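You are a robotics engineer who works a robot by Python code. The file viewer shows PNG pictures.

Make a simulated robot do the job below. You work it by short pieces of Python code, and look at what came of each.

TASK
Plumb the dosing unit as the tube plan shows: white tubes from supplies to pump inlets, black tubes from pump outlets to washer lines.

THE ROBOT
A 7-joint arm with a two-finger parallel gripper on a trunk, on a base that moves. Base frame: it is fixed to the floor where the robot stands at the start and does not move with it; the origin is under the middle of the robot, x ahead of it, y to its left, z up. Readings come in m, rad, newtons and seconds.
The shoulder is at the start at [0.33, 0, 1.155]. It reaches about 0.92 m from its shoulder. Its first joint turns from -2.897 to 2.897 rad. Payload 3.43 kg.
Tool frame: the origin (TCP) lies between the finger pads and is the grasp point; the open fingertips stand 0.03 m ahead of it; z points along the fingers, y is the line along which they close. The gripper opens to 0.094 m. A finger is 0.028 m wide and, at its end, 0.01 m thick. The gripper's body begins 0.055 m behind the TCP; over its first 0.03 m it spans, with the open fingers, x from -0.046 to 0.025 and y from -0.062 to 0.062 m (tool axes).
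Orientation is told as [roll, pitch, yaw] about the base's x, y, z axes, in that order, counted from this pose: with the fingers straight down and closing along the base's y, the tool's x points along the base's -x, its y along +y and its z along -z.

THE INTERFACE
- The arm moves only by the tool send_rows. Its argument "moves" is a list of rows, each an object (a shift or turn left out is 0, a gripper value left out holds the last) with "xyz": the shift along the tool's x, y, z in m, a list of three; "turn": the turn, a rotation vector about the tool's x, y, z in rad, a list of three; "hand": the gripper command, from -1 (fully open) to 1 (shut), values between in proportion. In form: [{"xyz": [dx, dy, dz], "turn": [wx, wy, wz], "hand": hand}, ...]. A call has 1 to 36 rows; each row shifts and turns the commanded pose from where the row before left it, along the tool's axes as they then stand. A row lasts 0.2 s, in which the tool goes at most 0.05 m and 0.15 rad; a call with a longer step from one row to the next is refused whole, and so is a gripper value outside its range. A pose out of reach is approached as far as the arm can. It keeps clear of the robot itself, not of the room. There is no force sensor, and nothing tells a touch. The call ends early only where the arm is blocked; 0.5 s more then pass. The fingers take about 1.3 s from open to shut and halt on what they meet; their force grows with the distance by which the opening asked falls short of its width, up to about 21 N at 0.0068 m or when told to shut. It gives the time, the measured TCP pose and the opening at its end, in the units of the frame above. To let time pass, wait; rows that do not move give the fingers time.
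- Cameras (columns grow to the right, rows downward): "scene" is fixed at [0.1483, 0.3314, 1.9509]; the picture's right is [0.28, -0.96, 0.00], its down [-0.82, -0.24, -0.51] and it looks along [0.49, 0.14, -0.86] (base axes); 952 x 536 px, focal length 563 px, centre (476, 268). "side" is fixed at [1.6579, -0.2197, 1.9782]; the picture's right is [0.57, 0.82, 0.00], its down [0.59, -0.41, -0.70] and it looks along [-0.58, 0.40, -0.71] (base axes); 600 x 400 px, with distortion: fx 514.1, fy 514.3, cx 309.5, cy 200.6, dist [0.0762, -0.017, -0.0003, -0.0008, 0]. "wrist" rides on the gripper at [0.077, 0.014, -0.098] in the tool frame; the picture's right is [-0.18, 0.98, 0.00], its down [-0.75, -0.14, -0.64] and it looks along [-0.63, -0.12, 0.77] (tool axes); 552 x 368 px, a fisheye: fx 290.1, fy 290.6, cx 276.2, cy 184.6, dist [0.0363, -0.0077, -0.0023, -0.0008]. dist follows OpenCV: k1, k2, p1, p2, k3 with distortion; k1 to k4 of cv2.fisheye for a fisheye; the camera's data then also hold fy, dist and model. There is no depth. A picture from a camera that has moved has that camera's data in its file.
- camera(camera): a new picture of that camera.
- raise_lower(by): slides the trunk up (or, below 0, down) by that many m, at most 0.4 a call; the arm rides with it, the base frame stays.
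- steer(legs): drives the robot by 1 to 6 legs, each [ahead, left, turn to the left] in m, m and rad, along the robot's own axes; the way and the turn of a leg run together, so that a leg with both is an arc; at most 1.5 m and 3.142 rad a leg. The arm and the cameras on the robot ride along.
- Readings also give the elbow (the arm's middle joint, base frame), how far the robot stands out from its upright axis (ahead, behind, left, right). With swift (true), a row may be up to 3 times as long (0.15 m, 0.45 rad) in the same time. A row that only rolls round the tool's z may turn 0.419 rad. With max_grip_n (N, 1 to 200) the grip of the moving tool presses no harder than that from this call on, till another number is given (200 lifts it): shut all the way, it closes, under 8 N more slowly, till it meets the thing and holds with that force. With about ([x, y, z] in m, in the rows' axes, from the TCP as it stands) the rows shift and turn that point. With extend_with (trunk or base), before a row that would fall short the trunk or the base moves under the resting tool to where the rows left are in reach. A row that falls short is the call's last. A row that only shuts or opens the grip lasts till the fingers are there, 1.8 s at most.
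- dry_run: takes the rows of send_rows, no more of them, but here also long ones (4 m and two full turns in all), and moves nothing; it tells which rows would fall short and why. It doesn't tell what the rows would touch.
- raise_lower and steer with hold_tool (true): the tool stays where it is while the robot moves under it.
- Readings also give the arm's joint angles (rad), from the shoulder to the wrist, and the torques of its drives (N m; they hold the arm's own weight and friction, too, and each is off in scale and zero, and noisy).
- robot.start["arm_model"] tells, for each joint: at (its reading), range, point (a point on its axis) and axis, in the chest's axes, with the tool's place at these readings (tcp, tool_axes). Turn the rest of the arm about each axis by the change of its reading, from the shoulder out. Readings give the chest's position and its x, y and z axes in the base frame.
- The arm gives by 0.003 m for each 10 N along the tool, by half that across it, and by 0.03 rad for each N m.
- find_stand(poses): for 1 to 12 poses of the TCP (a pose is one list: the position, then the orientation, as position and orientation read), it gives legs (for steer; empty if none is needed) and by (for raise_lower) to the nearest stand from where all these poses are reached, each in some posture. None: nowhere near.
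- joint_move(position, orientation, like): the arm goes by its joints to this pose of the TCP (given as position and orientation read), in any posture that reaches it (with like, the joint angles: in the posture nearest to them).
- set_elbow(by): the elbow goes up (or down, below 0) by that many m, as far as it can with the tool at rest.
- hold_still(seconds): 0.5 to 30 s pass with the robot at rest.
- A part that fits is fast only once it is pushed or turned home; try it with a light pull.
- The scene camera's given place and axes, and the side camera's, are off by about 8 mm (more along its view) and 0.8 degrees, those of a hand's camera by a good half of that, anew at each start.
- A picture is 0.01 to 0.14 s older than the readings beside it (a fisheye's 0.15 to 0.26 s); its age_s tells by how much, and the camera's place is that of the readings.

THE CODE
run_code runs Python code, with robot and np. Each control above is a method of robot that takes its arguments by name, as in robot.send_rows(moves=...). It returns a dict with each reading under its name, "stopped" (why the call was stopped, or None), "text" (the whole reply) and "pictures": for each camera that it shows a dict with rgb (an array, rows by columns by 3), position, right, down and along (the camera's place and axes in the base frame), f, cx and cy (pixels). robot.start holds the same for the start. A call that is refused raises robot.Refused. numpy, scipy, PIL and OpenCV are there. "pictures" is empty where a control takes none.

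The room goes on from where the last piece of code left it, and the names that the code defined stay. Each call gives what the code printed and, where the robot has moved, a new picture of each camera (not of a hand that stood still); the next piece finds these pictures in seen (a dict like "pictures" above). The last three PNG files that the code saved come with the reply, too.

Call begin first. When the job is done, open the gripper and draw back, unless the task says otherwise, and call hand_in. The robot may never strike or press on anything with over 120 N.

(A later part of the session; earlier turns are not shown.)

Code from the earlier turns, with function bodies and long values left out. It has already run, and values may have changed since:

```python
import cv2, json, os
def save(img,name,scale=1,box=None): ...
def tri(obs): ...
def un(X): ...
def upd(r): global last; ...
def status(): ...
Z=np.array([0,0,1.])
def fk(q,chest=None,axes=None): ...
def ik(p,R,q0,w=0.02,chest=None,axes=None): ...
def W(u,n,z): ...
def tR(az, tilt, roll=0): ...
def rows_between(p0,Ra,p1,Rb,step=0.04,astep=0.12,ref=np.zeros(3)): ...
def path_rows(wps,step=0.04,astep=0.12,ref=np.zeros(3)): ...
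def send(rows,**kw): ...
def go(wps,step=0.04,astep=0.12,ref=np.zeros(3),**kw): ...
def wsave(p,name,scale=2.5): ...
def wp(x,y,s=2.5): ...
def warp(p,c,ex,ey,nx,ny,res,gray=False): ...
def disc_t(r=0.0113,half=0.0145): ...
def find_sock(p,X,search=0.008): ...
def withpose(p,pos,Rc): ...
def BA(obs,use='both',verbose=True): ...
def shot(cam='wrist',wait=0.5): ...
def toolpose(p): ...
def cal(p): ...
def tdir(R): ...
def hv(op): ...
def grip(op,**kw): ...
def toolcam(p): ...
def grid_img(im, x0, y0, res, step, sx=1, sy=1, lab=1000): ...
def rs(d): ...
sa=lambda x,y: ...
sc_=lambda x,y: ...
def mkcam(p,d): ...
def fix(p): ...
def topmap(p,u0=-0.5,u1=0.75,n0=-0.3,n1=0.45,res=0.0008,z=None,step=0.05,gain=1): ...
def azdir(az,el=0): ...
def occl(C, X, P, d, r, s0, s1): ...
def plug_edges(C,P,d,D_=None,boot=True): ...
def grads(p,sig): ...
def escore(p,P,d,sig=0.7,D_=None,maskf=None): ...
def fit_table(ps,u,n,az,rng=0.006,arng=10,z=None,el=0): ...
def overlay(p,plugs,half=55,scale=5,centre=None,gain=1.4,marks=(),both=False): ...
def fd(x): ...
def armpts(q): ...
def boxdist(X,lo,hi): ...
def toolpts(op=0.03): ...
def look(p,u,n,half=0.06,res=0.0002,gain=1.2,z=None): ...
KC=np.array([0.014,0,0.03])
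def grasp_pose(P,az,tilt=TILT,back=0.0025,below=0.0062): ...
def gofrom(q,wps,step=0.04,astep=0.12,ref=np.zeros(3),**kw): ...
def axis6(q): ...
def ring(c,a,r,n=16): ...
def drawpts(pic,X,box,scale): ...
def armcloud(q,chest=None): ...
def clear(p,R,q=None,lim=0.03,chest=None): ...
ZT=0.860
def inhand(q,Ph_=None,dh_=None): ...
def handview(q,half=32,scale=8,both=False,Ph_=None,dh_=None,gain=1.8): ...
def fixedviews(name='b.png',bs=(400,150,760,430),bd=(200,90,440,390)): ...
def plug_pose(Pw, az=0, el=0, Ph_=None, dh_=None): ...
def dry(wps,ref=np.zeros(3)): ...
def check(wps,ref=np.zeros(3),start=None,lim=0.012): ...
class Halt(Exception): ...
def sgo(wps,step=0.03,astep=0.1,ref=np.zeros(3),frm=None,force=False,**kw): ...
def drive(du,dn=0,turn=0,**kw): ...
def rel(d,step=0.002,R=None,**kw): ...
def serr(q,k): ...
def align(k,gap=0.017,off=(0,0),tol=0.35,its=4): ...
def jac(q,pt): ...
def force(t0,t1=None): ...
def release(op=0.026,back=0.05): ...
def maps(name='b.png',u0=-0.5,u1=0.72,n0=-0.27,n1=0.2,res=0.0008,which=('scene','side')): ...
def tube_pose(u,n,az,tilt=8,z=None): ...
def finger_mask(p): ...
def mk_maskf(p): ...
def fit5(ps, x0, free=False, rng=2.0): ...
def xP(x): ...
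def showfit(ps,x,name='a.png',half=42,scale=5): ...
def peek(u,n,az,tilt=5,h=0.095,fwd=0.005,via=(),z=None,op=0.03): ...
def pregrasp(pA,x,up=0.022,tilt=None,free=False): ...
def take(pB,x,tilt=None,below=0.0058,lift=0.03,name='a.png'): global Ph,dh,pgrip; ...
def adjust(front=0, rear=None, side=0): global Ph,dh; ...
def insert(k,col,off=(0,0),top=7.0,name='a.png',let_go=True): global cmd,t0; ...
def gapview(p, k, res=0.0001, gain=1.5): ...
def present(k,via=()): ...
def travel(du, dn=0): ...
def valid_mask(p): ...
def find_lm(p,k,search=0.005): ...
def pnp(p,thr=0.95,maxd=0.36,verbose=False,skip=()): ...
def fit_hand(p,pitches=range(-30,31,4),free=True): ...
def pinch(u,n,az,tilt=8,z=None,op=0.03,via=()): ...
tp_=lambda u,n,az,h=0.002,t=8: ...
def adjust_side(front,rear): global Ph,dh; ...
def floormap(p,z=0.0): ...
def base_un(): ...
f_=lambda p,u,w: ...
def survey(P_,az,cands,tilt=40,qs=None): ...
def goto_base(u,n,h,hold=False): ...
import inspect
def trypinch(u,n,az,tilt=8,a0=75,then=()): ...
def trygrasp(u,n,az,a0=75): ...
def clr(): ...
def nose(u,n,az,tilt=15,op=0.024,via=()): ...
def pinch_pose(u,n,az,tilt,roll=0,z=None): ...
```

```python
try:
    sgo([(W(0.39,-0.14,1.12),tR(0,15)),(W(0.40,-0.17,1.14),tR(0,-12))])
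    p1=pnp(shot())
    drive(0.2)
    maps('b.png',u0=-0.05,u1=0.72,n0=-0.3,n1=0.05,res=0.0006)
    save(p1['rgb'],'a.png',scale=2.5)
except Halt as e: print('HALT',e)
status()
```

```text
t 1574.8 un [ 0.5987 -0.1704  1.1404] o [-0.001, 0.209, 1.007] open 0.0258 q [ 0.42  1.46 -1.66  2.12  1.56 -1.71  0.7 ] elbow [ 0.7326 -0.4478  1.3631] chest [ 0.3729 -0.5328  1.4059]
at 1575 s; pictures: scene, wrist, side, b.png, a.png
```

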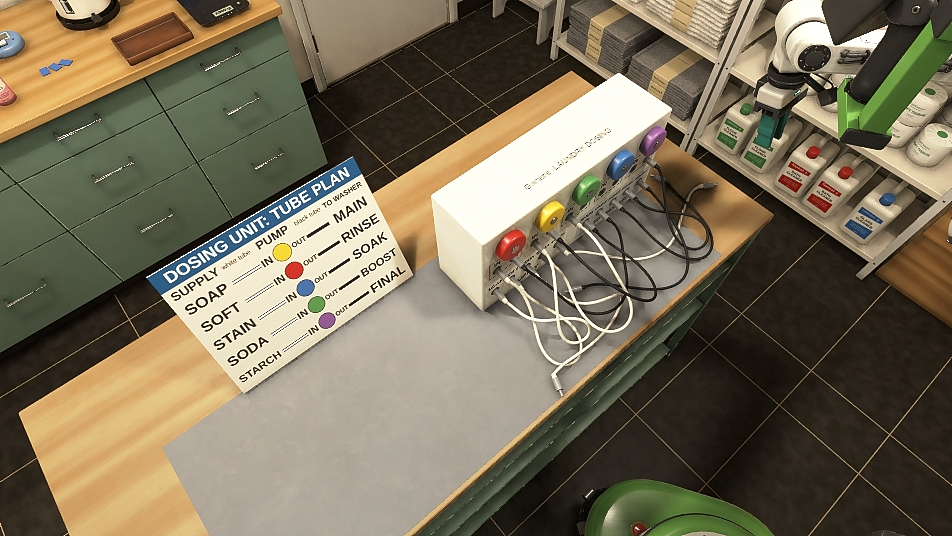

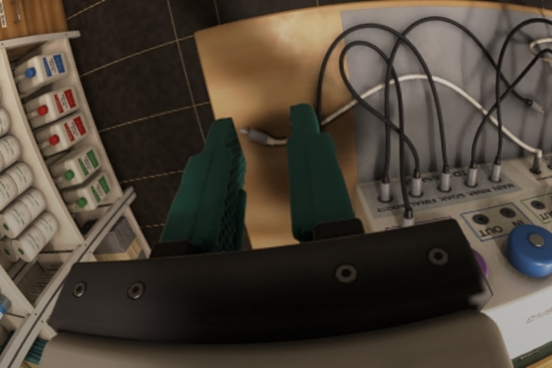

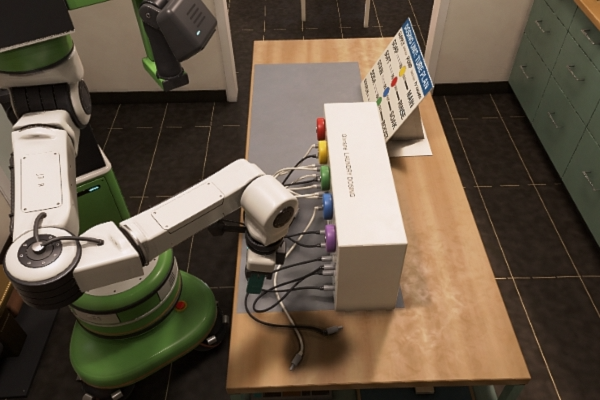

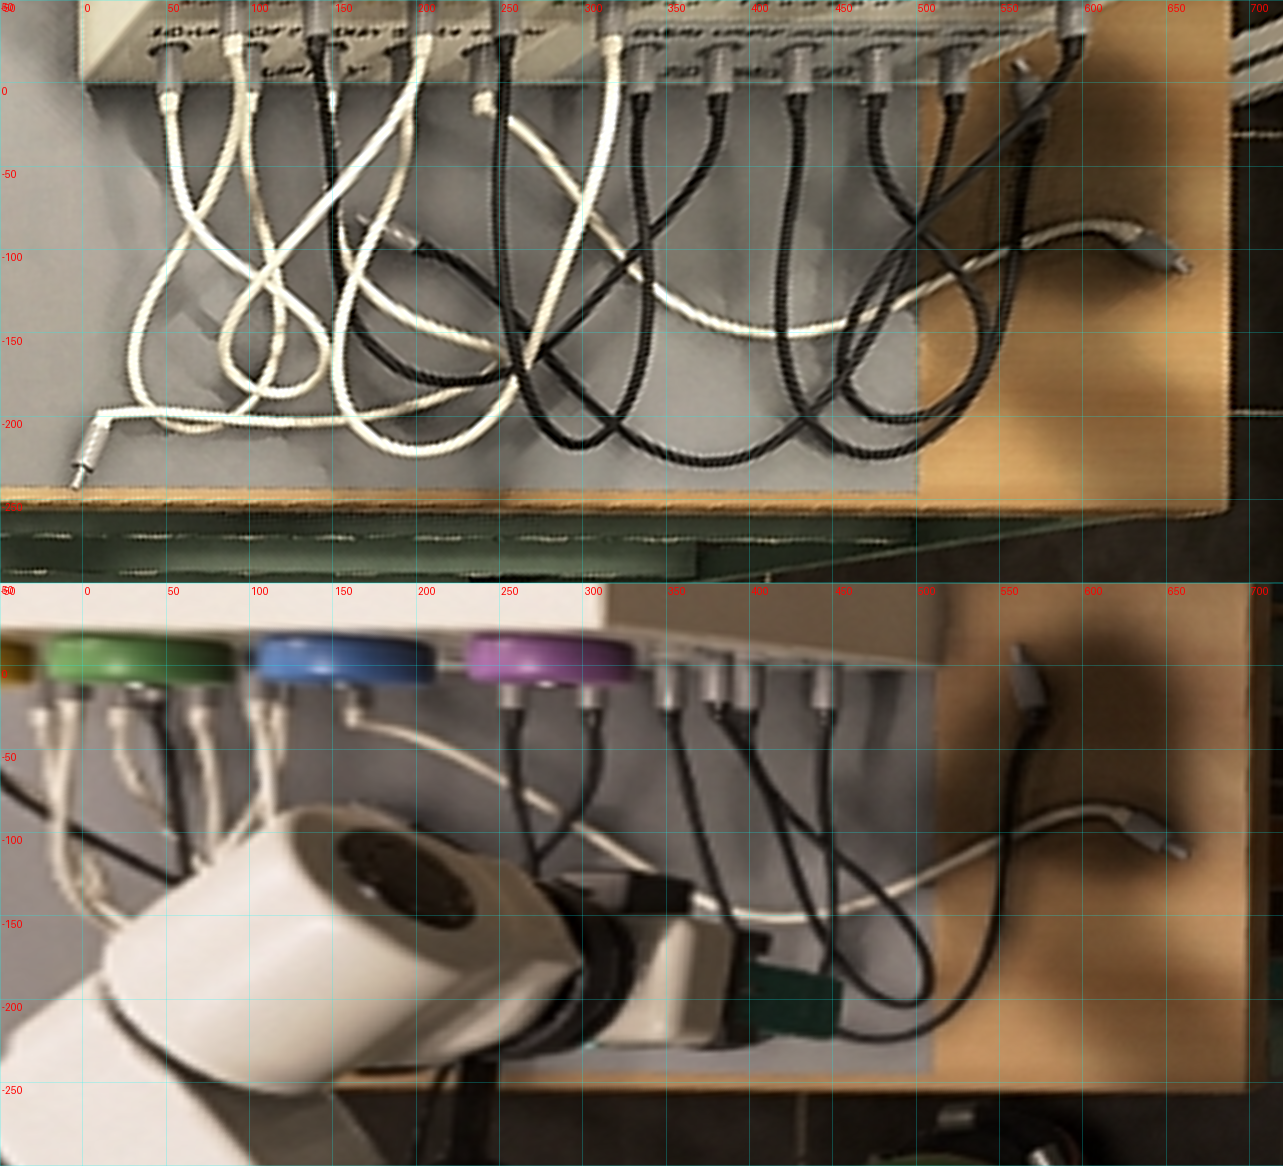

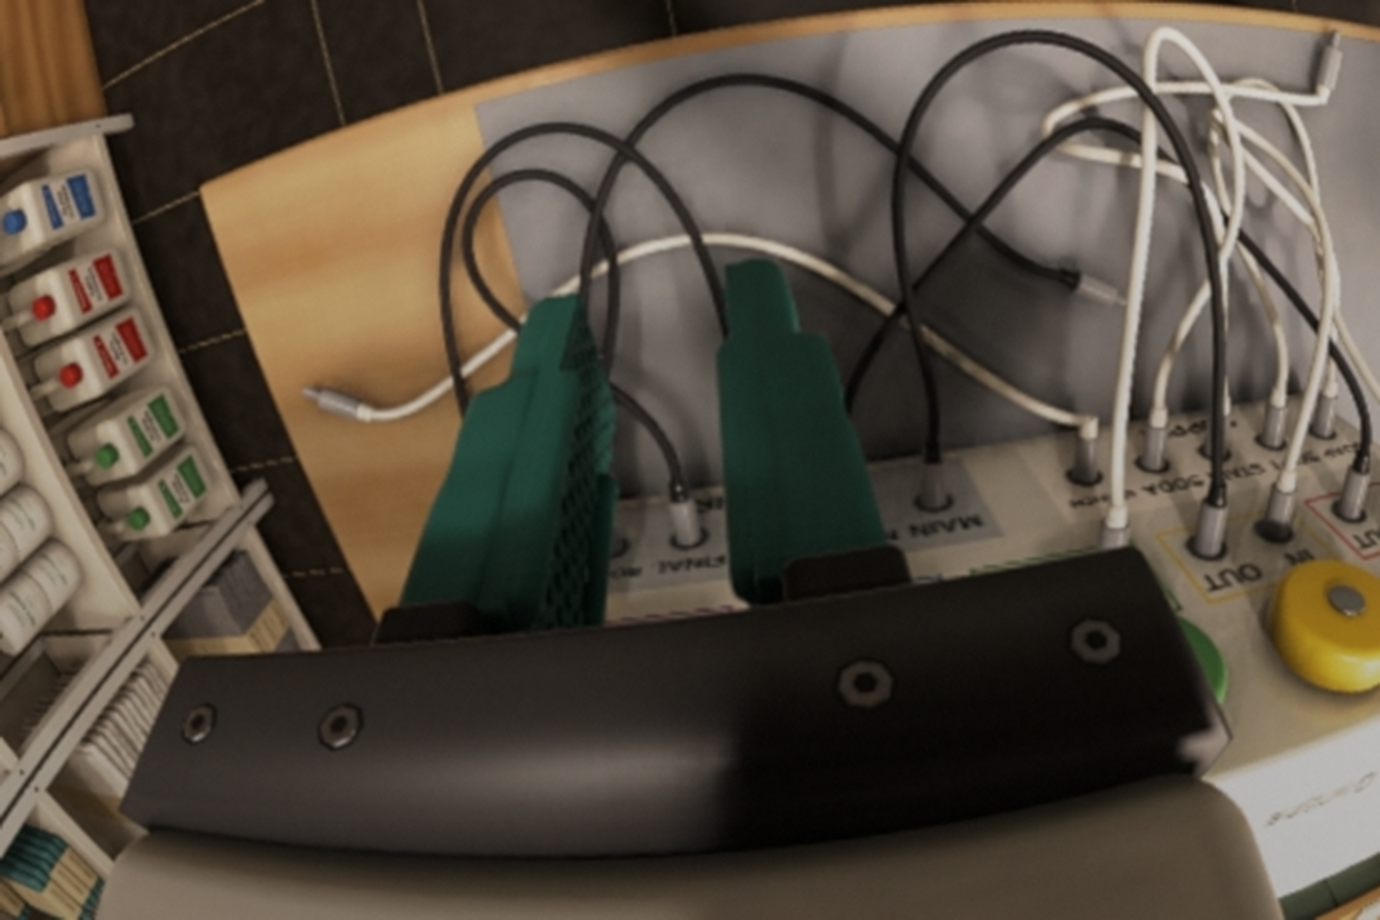

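```python
try:
    drive(-0.24); grip(0.026)
    gp,gR=tube_pose(0.35,-0.221,76,13)
    sgo([(W(0.36,-0.225,1.08),tR(40,8)),(gp+Z*0.075,gR)])
    p=pnp(shot(),verbose=True)
    save(look(p,0.35,-0.2,half=0.08,res=0.00025,z=ZT+0.003),'a.png')
except Halt as e: print('HALT',e)
status()
```

```text
pnp 3 [ 0.2  0.6 -0.2 -0.   0.1  0. ] rms 0.1
t 1581.0 un [ 0.3519 -0.2208  0.9694] o [-0.005, -0.225, 2.339] open 0.0258 q [ 0.7   1.25 -2.08  2.12  1.19 -1.18 -0.83] elbow [ 0.4789 -0.5492  1.2739] chest [ 0.1335 -0.5318  1.4059]
at 1581 s; pictures: scene, wrist, side, a.png
```

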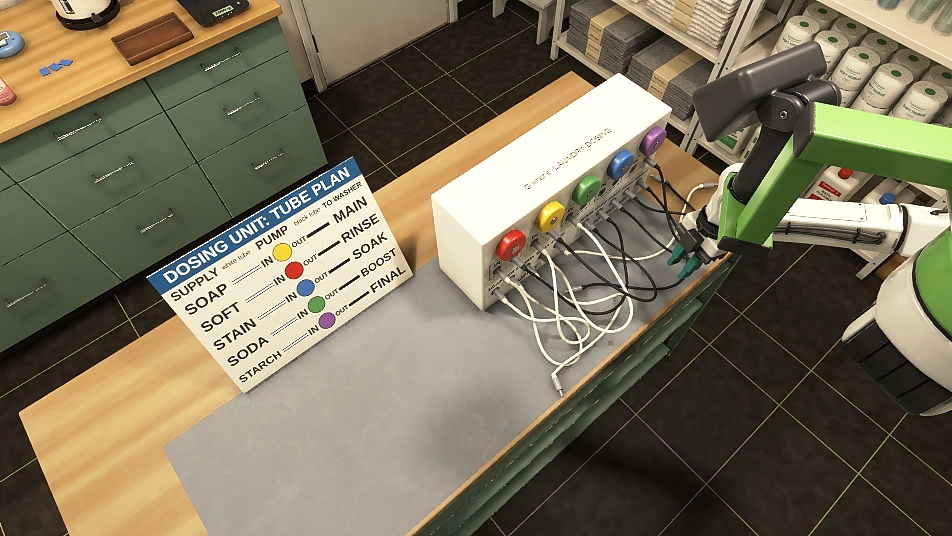

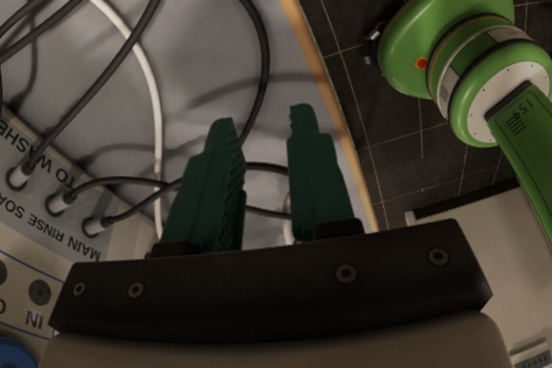

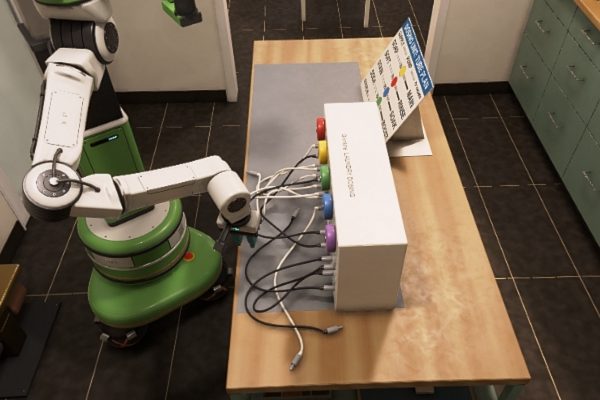

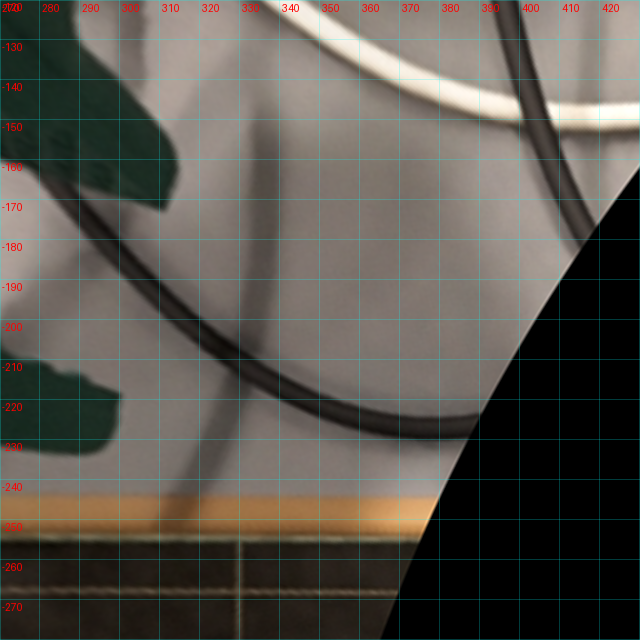

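```python
try:
    pinch(0.336,-0.2132,58,tilt=13,op=0.026)
    sgo([tp_(0.338,-0.215,58,0.01,13),tp_(0.385,-0.26,58,0.025,13),tp_(0.425,-0.285,58,0.06,13)],step=0.008,astep=0.05,ref=KC)
    fixedviews('a.png',bs=(520,170,780,380),bd=(200,170,370,350))
except Halt as e: print('HALT',e)
status()
```

```text
opening 0.0052
t 1590.7 un [ 0.4239 -0.2852  0.9508] o [0.0, -0.229, 2.025] open 0.0052 q [ 0.93  1.28 -2.14  2.09  1.17 -1.09 -0.75] elbow [ 0.4701 -0.6282  1.2792] chest [ 0.1336 -0.5317  1.4056]
at 1591 s; pictures: scene, wrist, side, a.png
```

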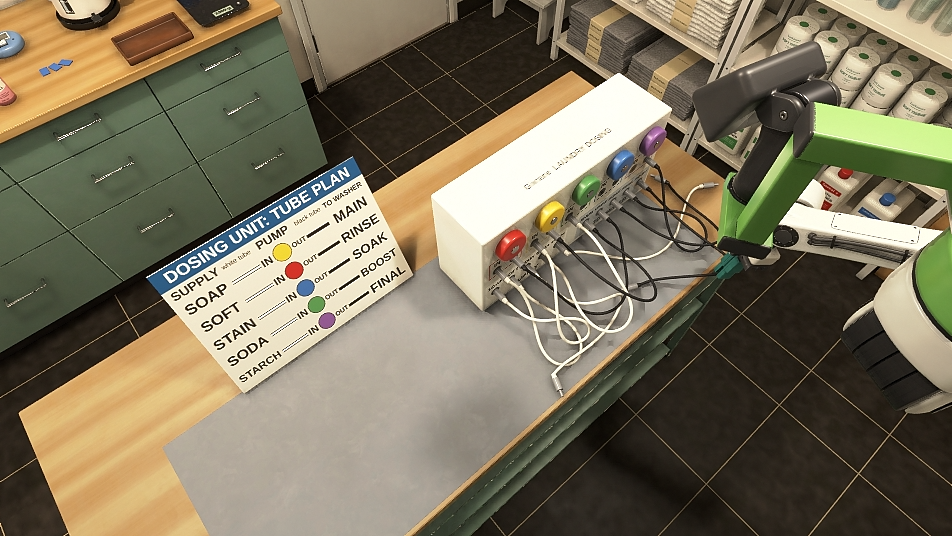

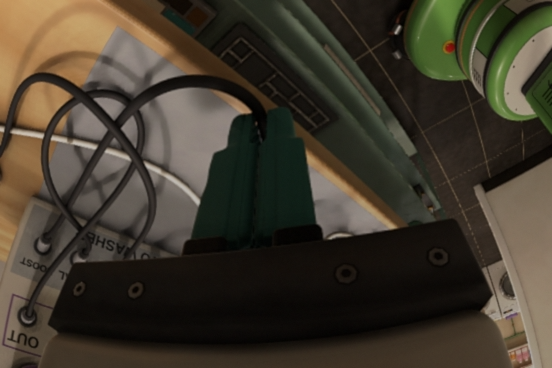

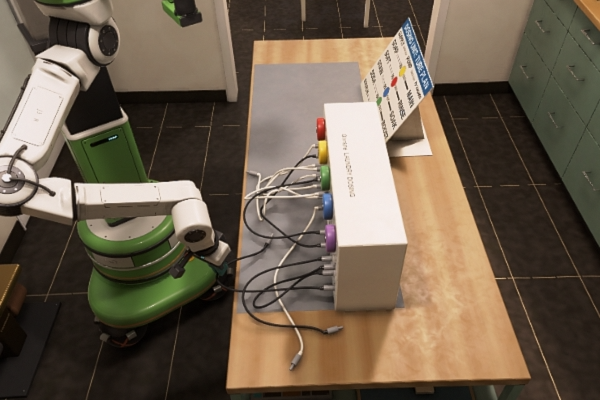

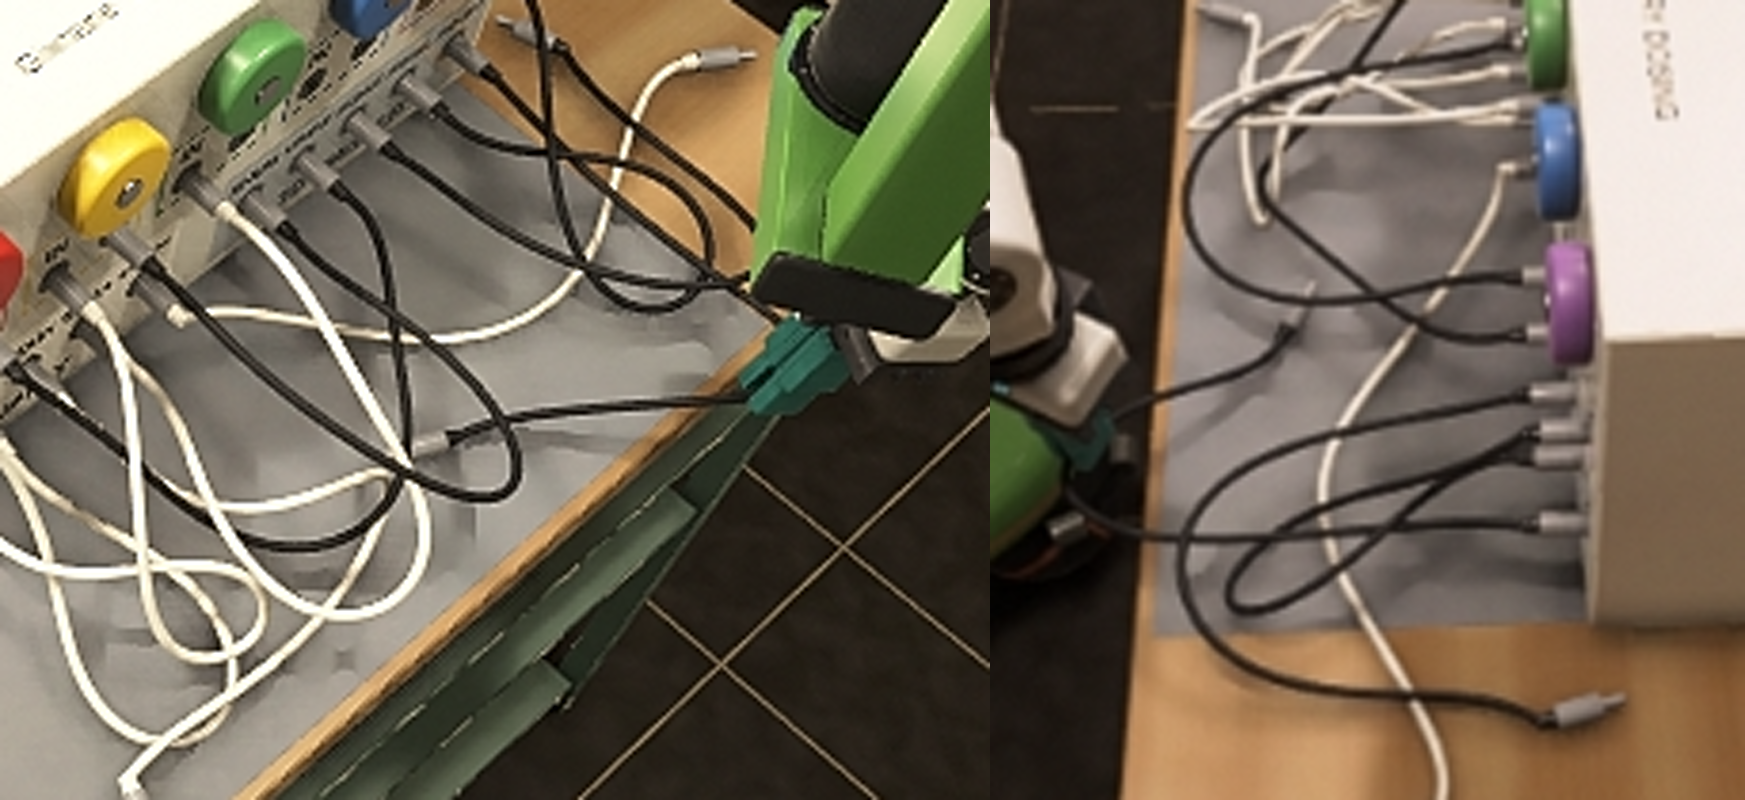

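```python
try:
    sgo([tp_(0.49,-0.285,62,0.06,13),tp_(0.545,-0.265,72,0.05,13)],step=0.008,astep=0.05,ref=KC)
    fixedviews('b.png',bs=(520,170,780,380),bd=(200,170,370,350))
    sgo([tp_(0.55,-0.25,80,0.008,13)],step=0.006,astep=0.05,ref=KC)
    fixedviews('a.png',bs=(520,170,780,380),bd=(200,170,370,350))
except Halt as e: print('HALT',e)
status()
```

```text
t 1597.1 un [ 0.5491 -0.2526  0.9004] o [0.001, -0.231, 2.4] open 0.0052 q [ 0.67  1.24 -2.02  1.47  1.51 -1.1  -1.57] elbow [ 0.4783 -0.5353  1.2704] chest [ 0.1334 -0.5322  1.4065]
at 1597 s; pictures: scene, wrist, side, b.png, a.png
```

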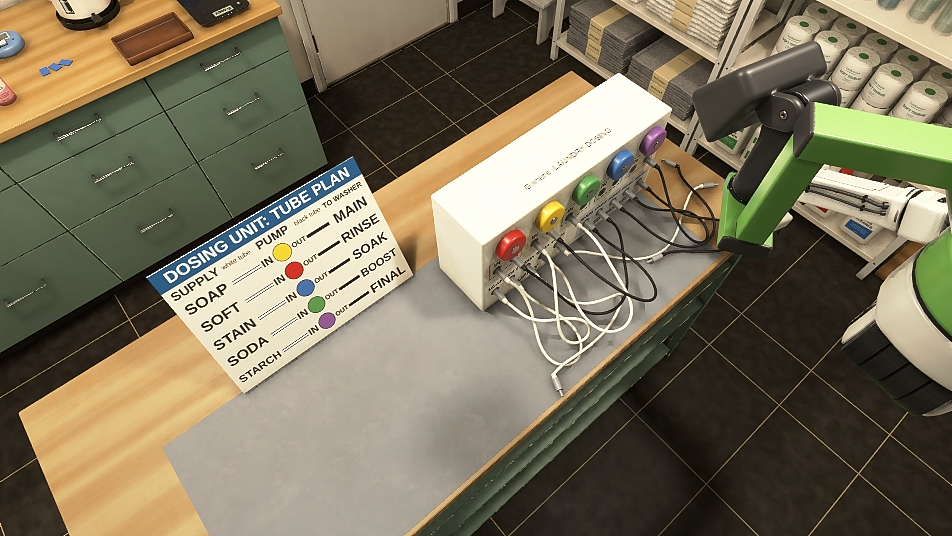

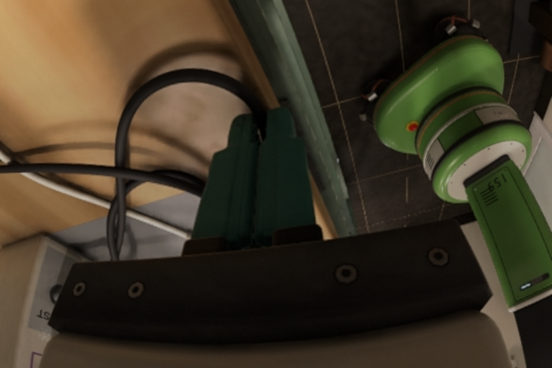

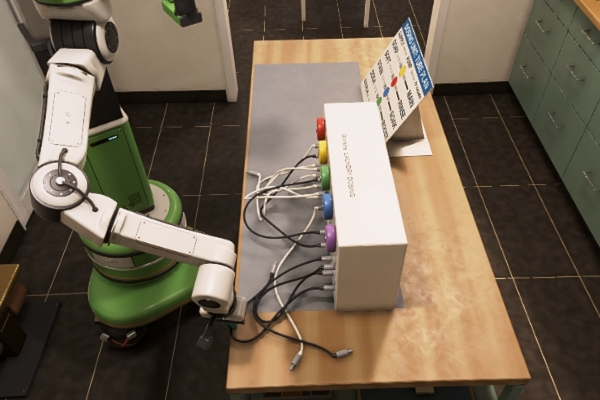

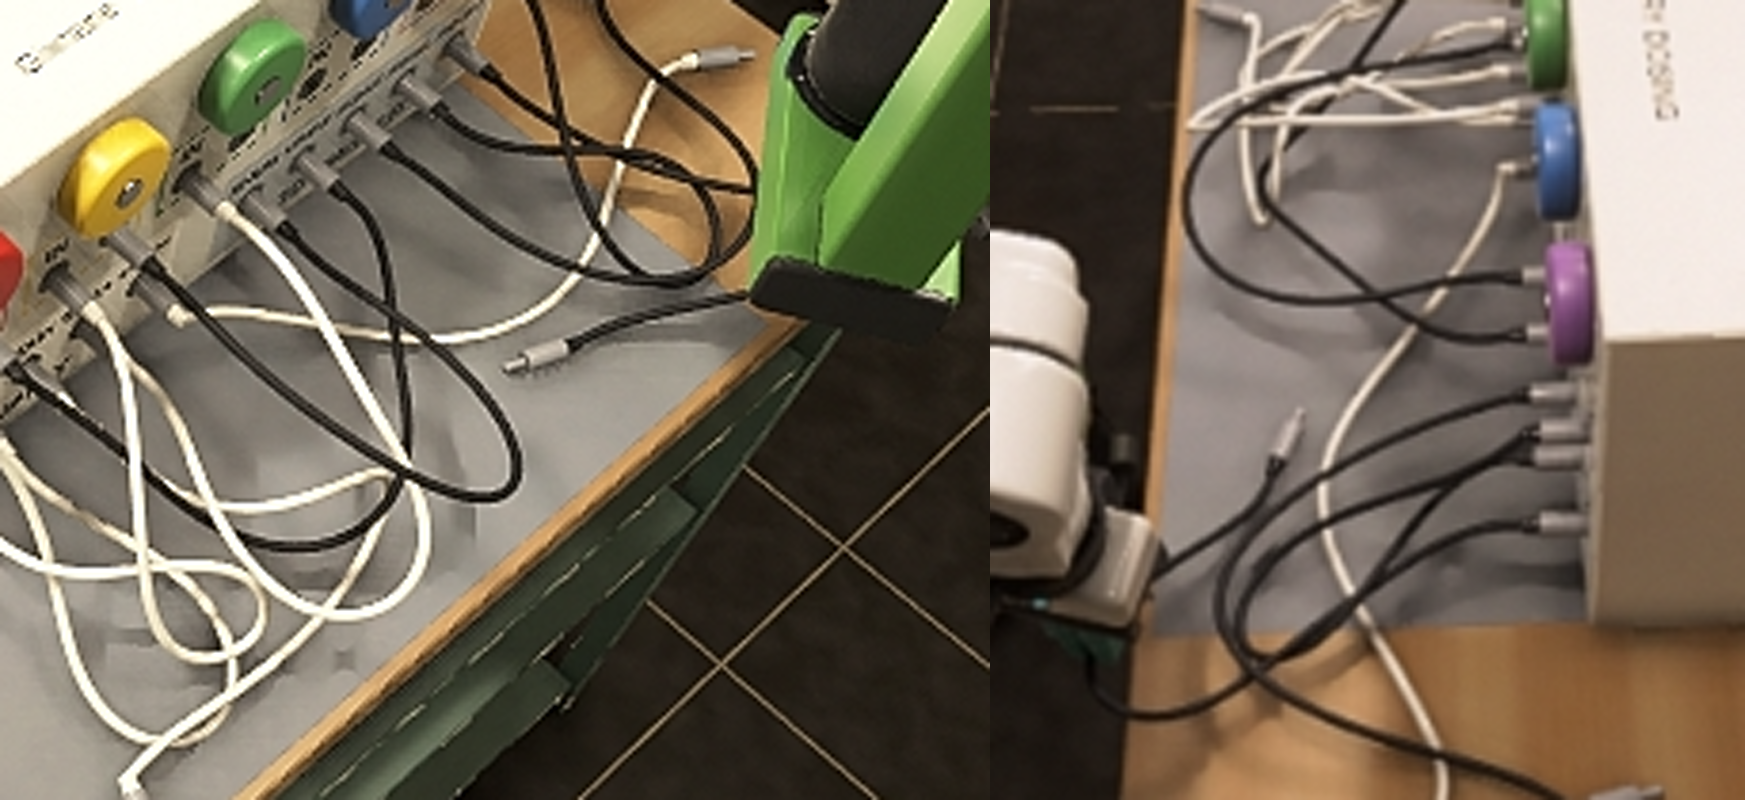

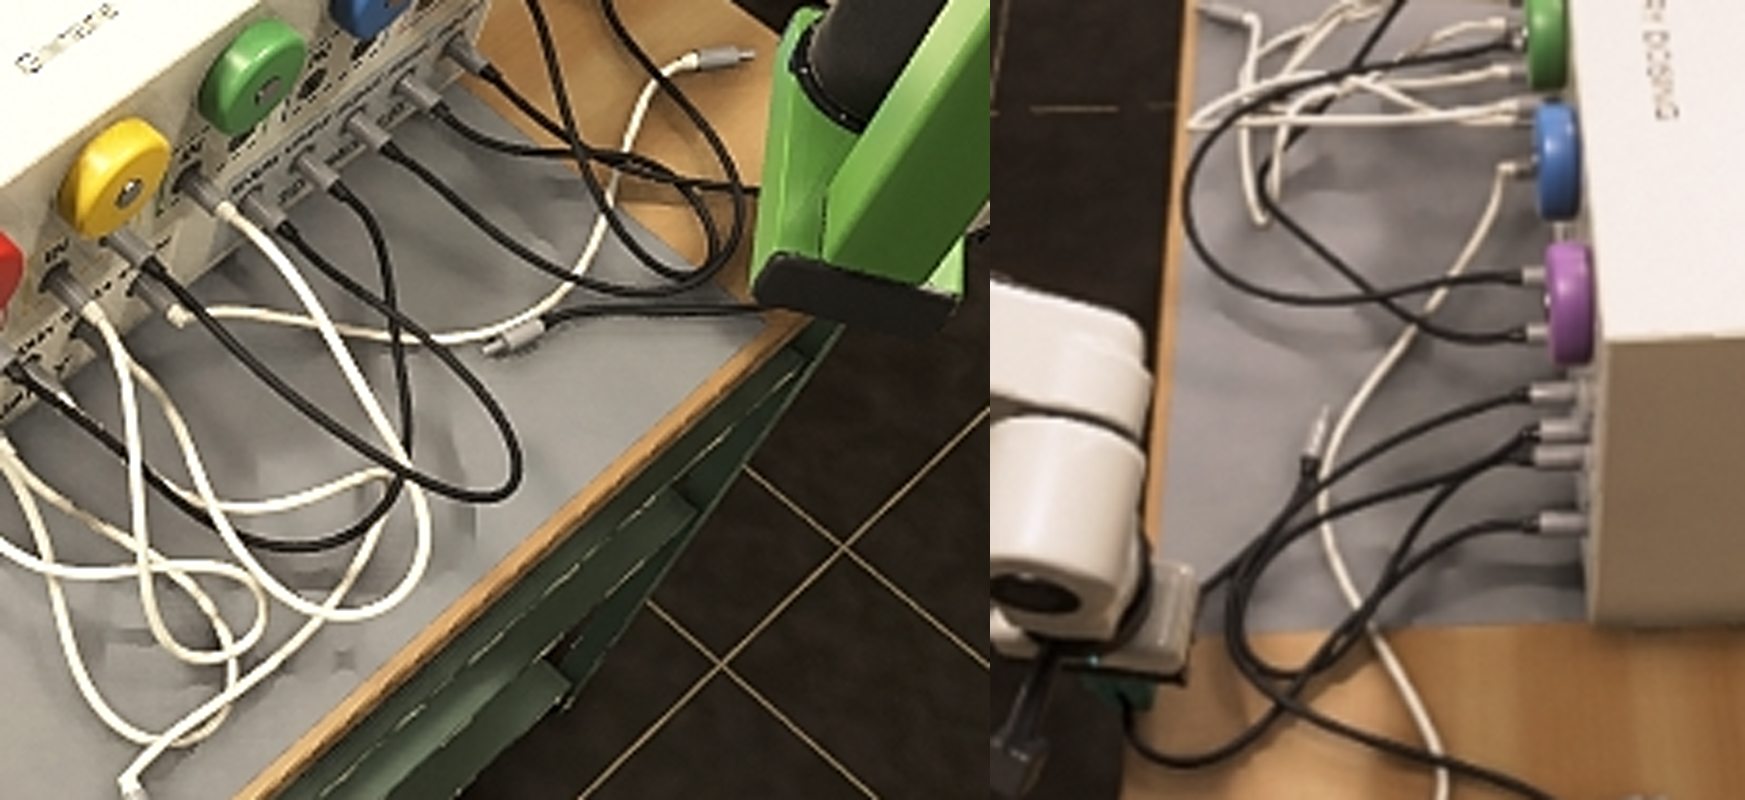

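```python
try:
    sgo([tp_(0.55,-0.26,95,0.035,13),tp_(0.54,-0.262,112,0.035,13),tp_(0.535,-0.258,112,0.005,13)],step=0.005,astep=0.04,ref=KC)
    fixedviews('b.png',bs=(520,170,780,380),bd=(200,170,370,350))
except Halt as e: print('HALT',e)
status()
```

```text
t 1602.4 un [ 0.5372 -0.2572  0.8961] o [0.002, -0.227, 2.964] open 0.0052 q [ 0.61  1.27 -2.07  1.47  1.51 -1.16 -2.05] elbow [ 0.4829 -0.5148  1.2779] chest [ 0.1337 -0.5325  1.4047]
at 1603 s; pictures: scene, wrist, side, b.png
```

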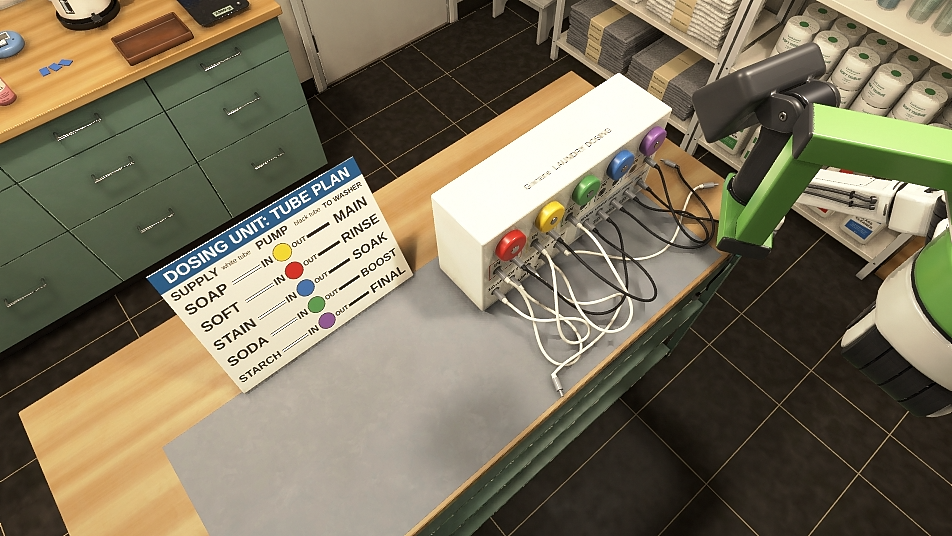

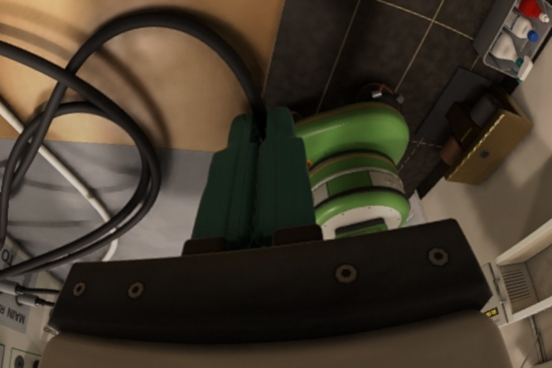

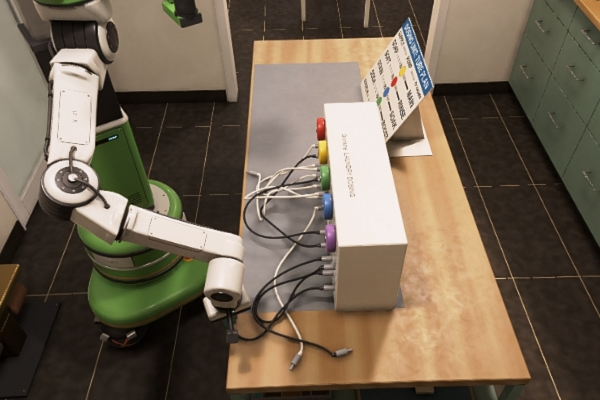

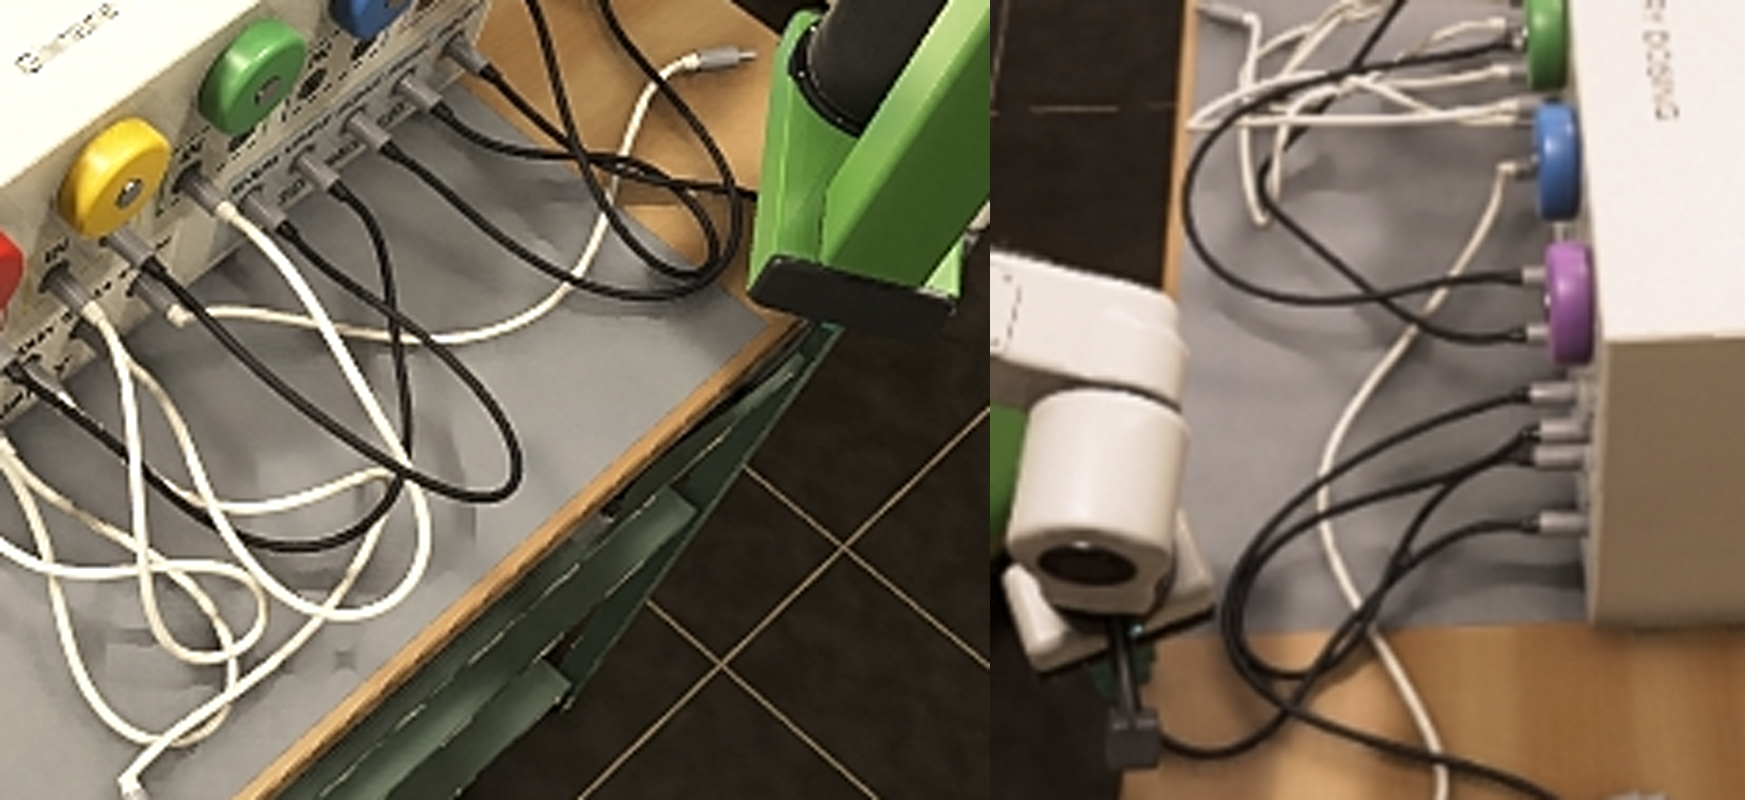

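```python
try:
    sgo([tp_(0.535,-0.262,114,0.08,13),tp_(0.52,-0.255,114,0.16,13)],step=0.008,astep=0.04,ref=KC)
    fixedviews('b.png',bs=(560,150,820,360),bd=(170,170,370,350))
except Halt as e: print('HALT',e)
status()
```

```text
t 1611.3 un [ 0.5193 -0.2541  1.0548] o [0.004, -0.224, 2.995] open 0.0052 q [ 0.71  1.52 -1.92  1.82  1.66 -1.32 -1.92] elbow [ 0.5056 -0.5508  1.3778] chest [ 0.1331 -0.5325  1.4066]
at 1612 s; pictures: scene, wrist, side, b.png
```

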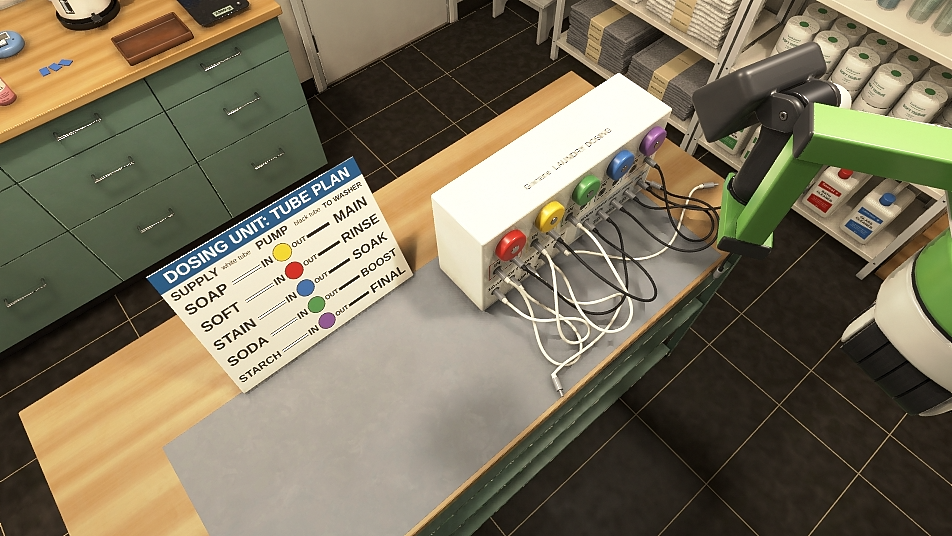

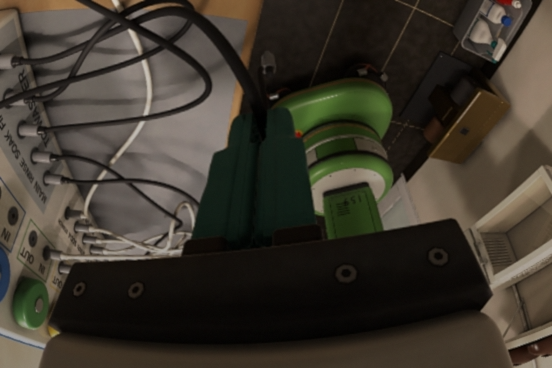

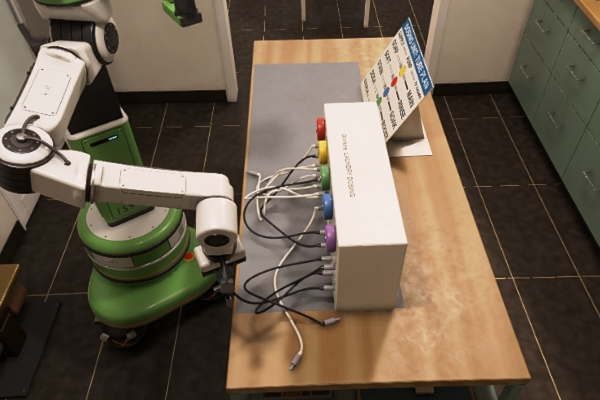

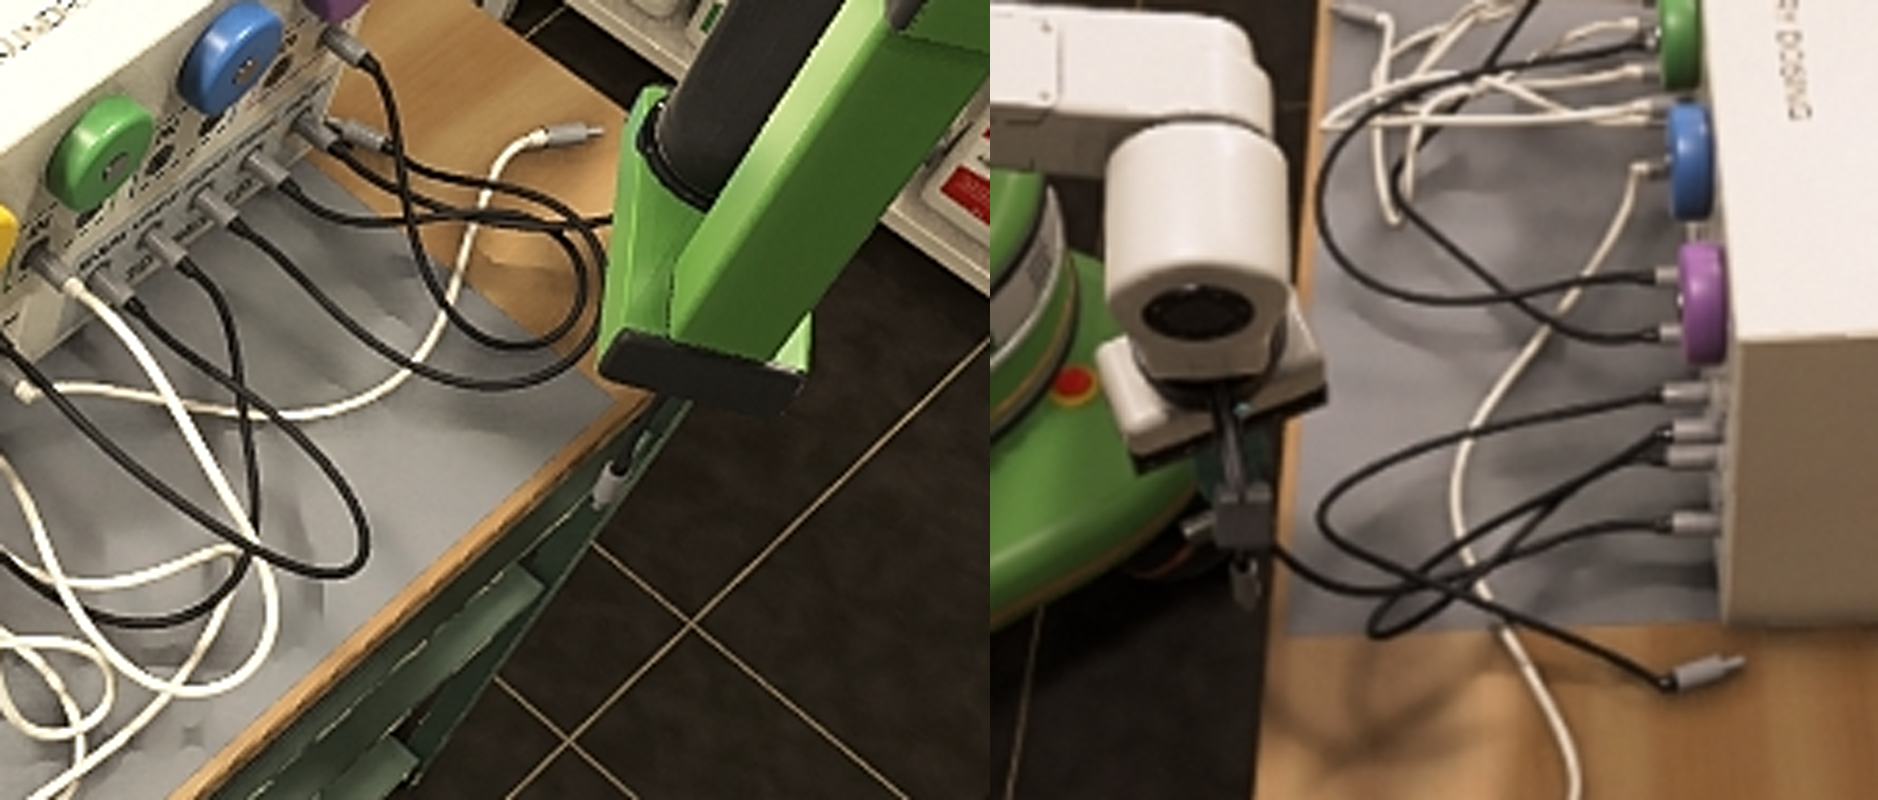

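```python
s1=fix(shot('scene',0)); s2=fix(shot('side',0)); pw=pnp(shot())
save(np.hstack([cv2.resize(s1['rgb'][245:305,690:750],None,fx=10,fy=10,interpolation=cv2.INTER_CUBIC),cv2.resize(s2['rgb'][265:325,195:255],None,fx=10,fy=10,interpolation=cv2.INTER_CUBIC),cv2.resize(pw['rgb'][35:95,240:300],None,fx=10,fy=10,interpolation=cv2.INTER_CUBIC)]),'a.png')
X,e=tri([(s1,(718.5,277)),(s2,(227,301))]); print(un(X),e)
X,e=tri([(s1,(718.5,277)),(s2,(227,301)),(pw,(268,62))]); print(un(X),e)
```

```text
[ 0.4617 -0.2737  0.848 ] [0.0006, 0.0006]
[ 0.4612 -0.274   0.8487] [0.0005, 0.0011, 0.001]
at 1616 s; pictures: scene, wrist, side, a.png
```

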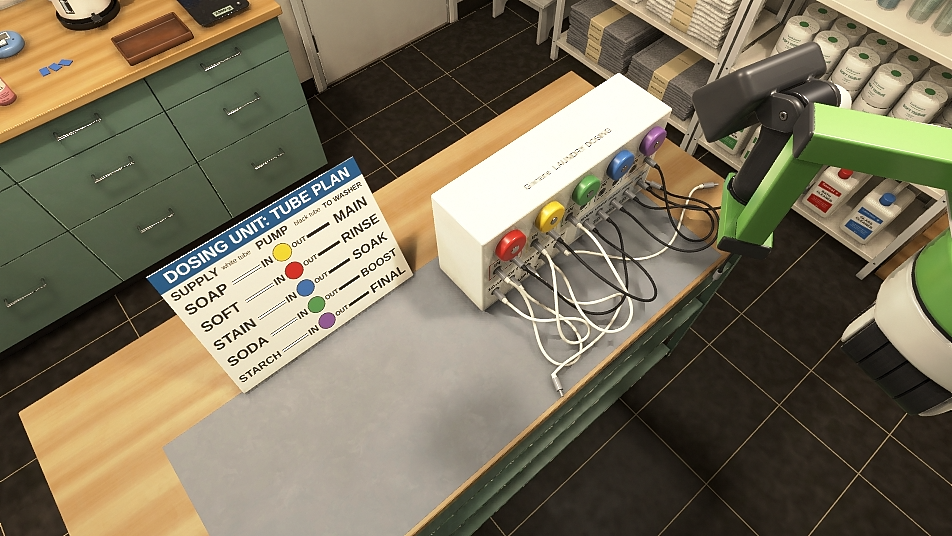

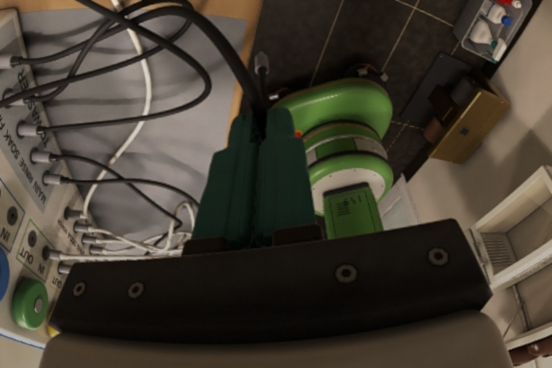

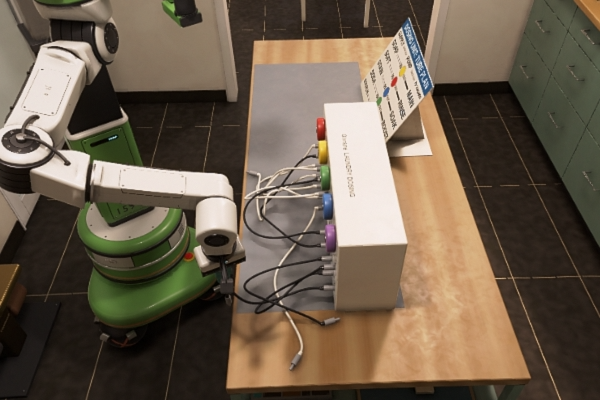

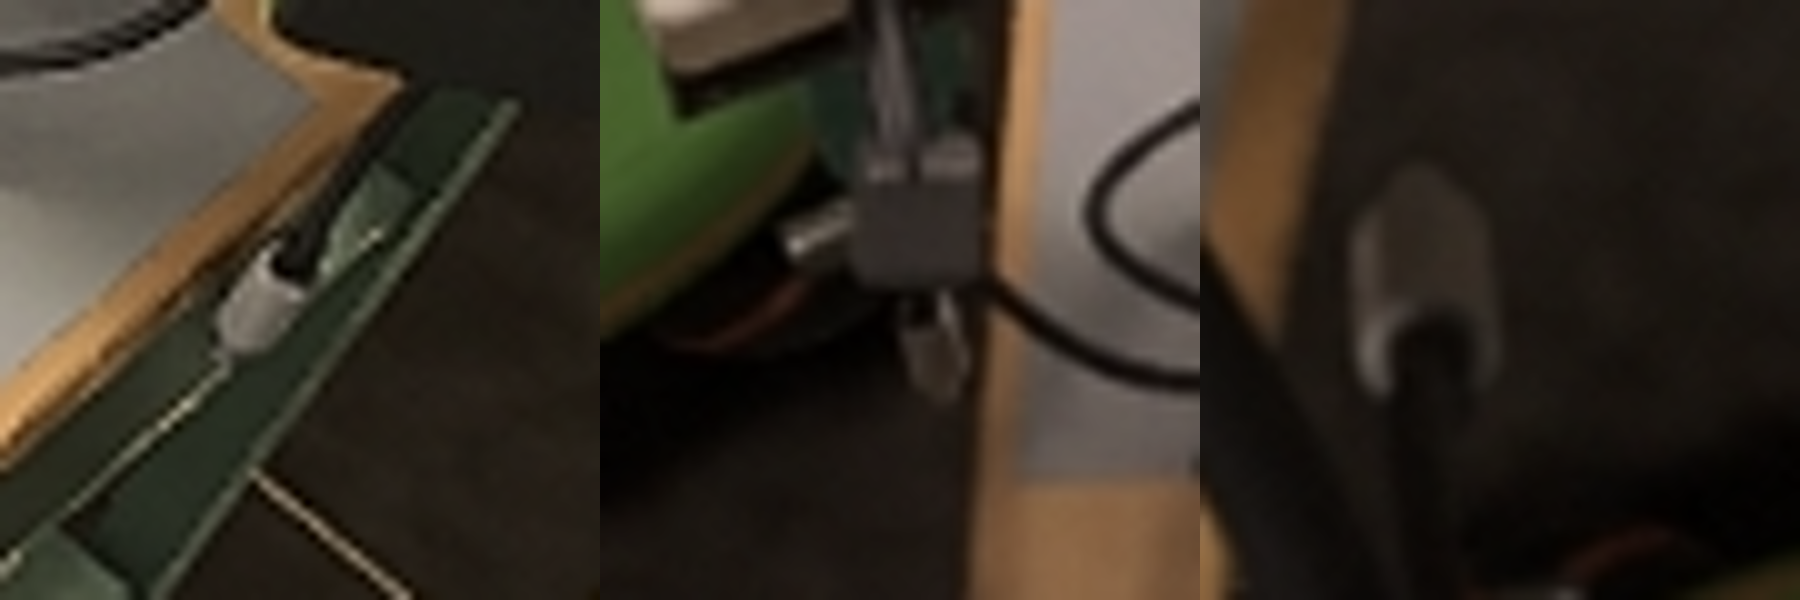

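```python
try:
    sgo([tp_(0.50,-0.25,114,0.21,13),tp_(0.45,-0.245,108,0.212,13),tp_(0.44,-0.22,85,0.21,13)],step=0.006,astep=0.04,ref=KC)
    upd(robot.hold_still(seconds=2))
    fixedviews('b.png',bs=(560,150,820,360),bd=(170,170,370,350))
except Halt as e: print('HALT',e)
status()
```

```text
t 1628.8 un [ 0.4414 -0.2212  1.1034] o [0.003, -0.229, 2.492] open 0.0052 q [ 0.72  1.58 -1.84  2.08  1.66 -1.24 -1.18] elbow [ 0.5036 -0.5548  1.4033] chest [ 0.1337 -0.5331  1.4068]
at 1629 s; pictures: scene, wrist, side, b.png
```

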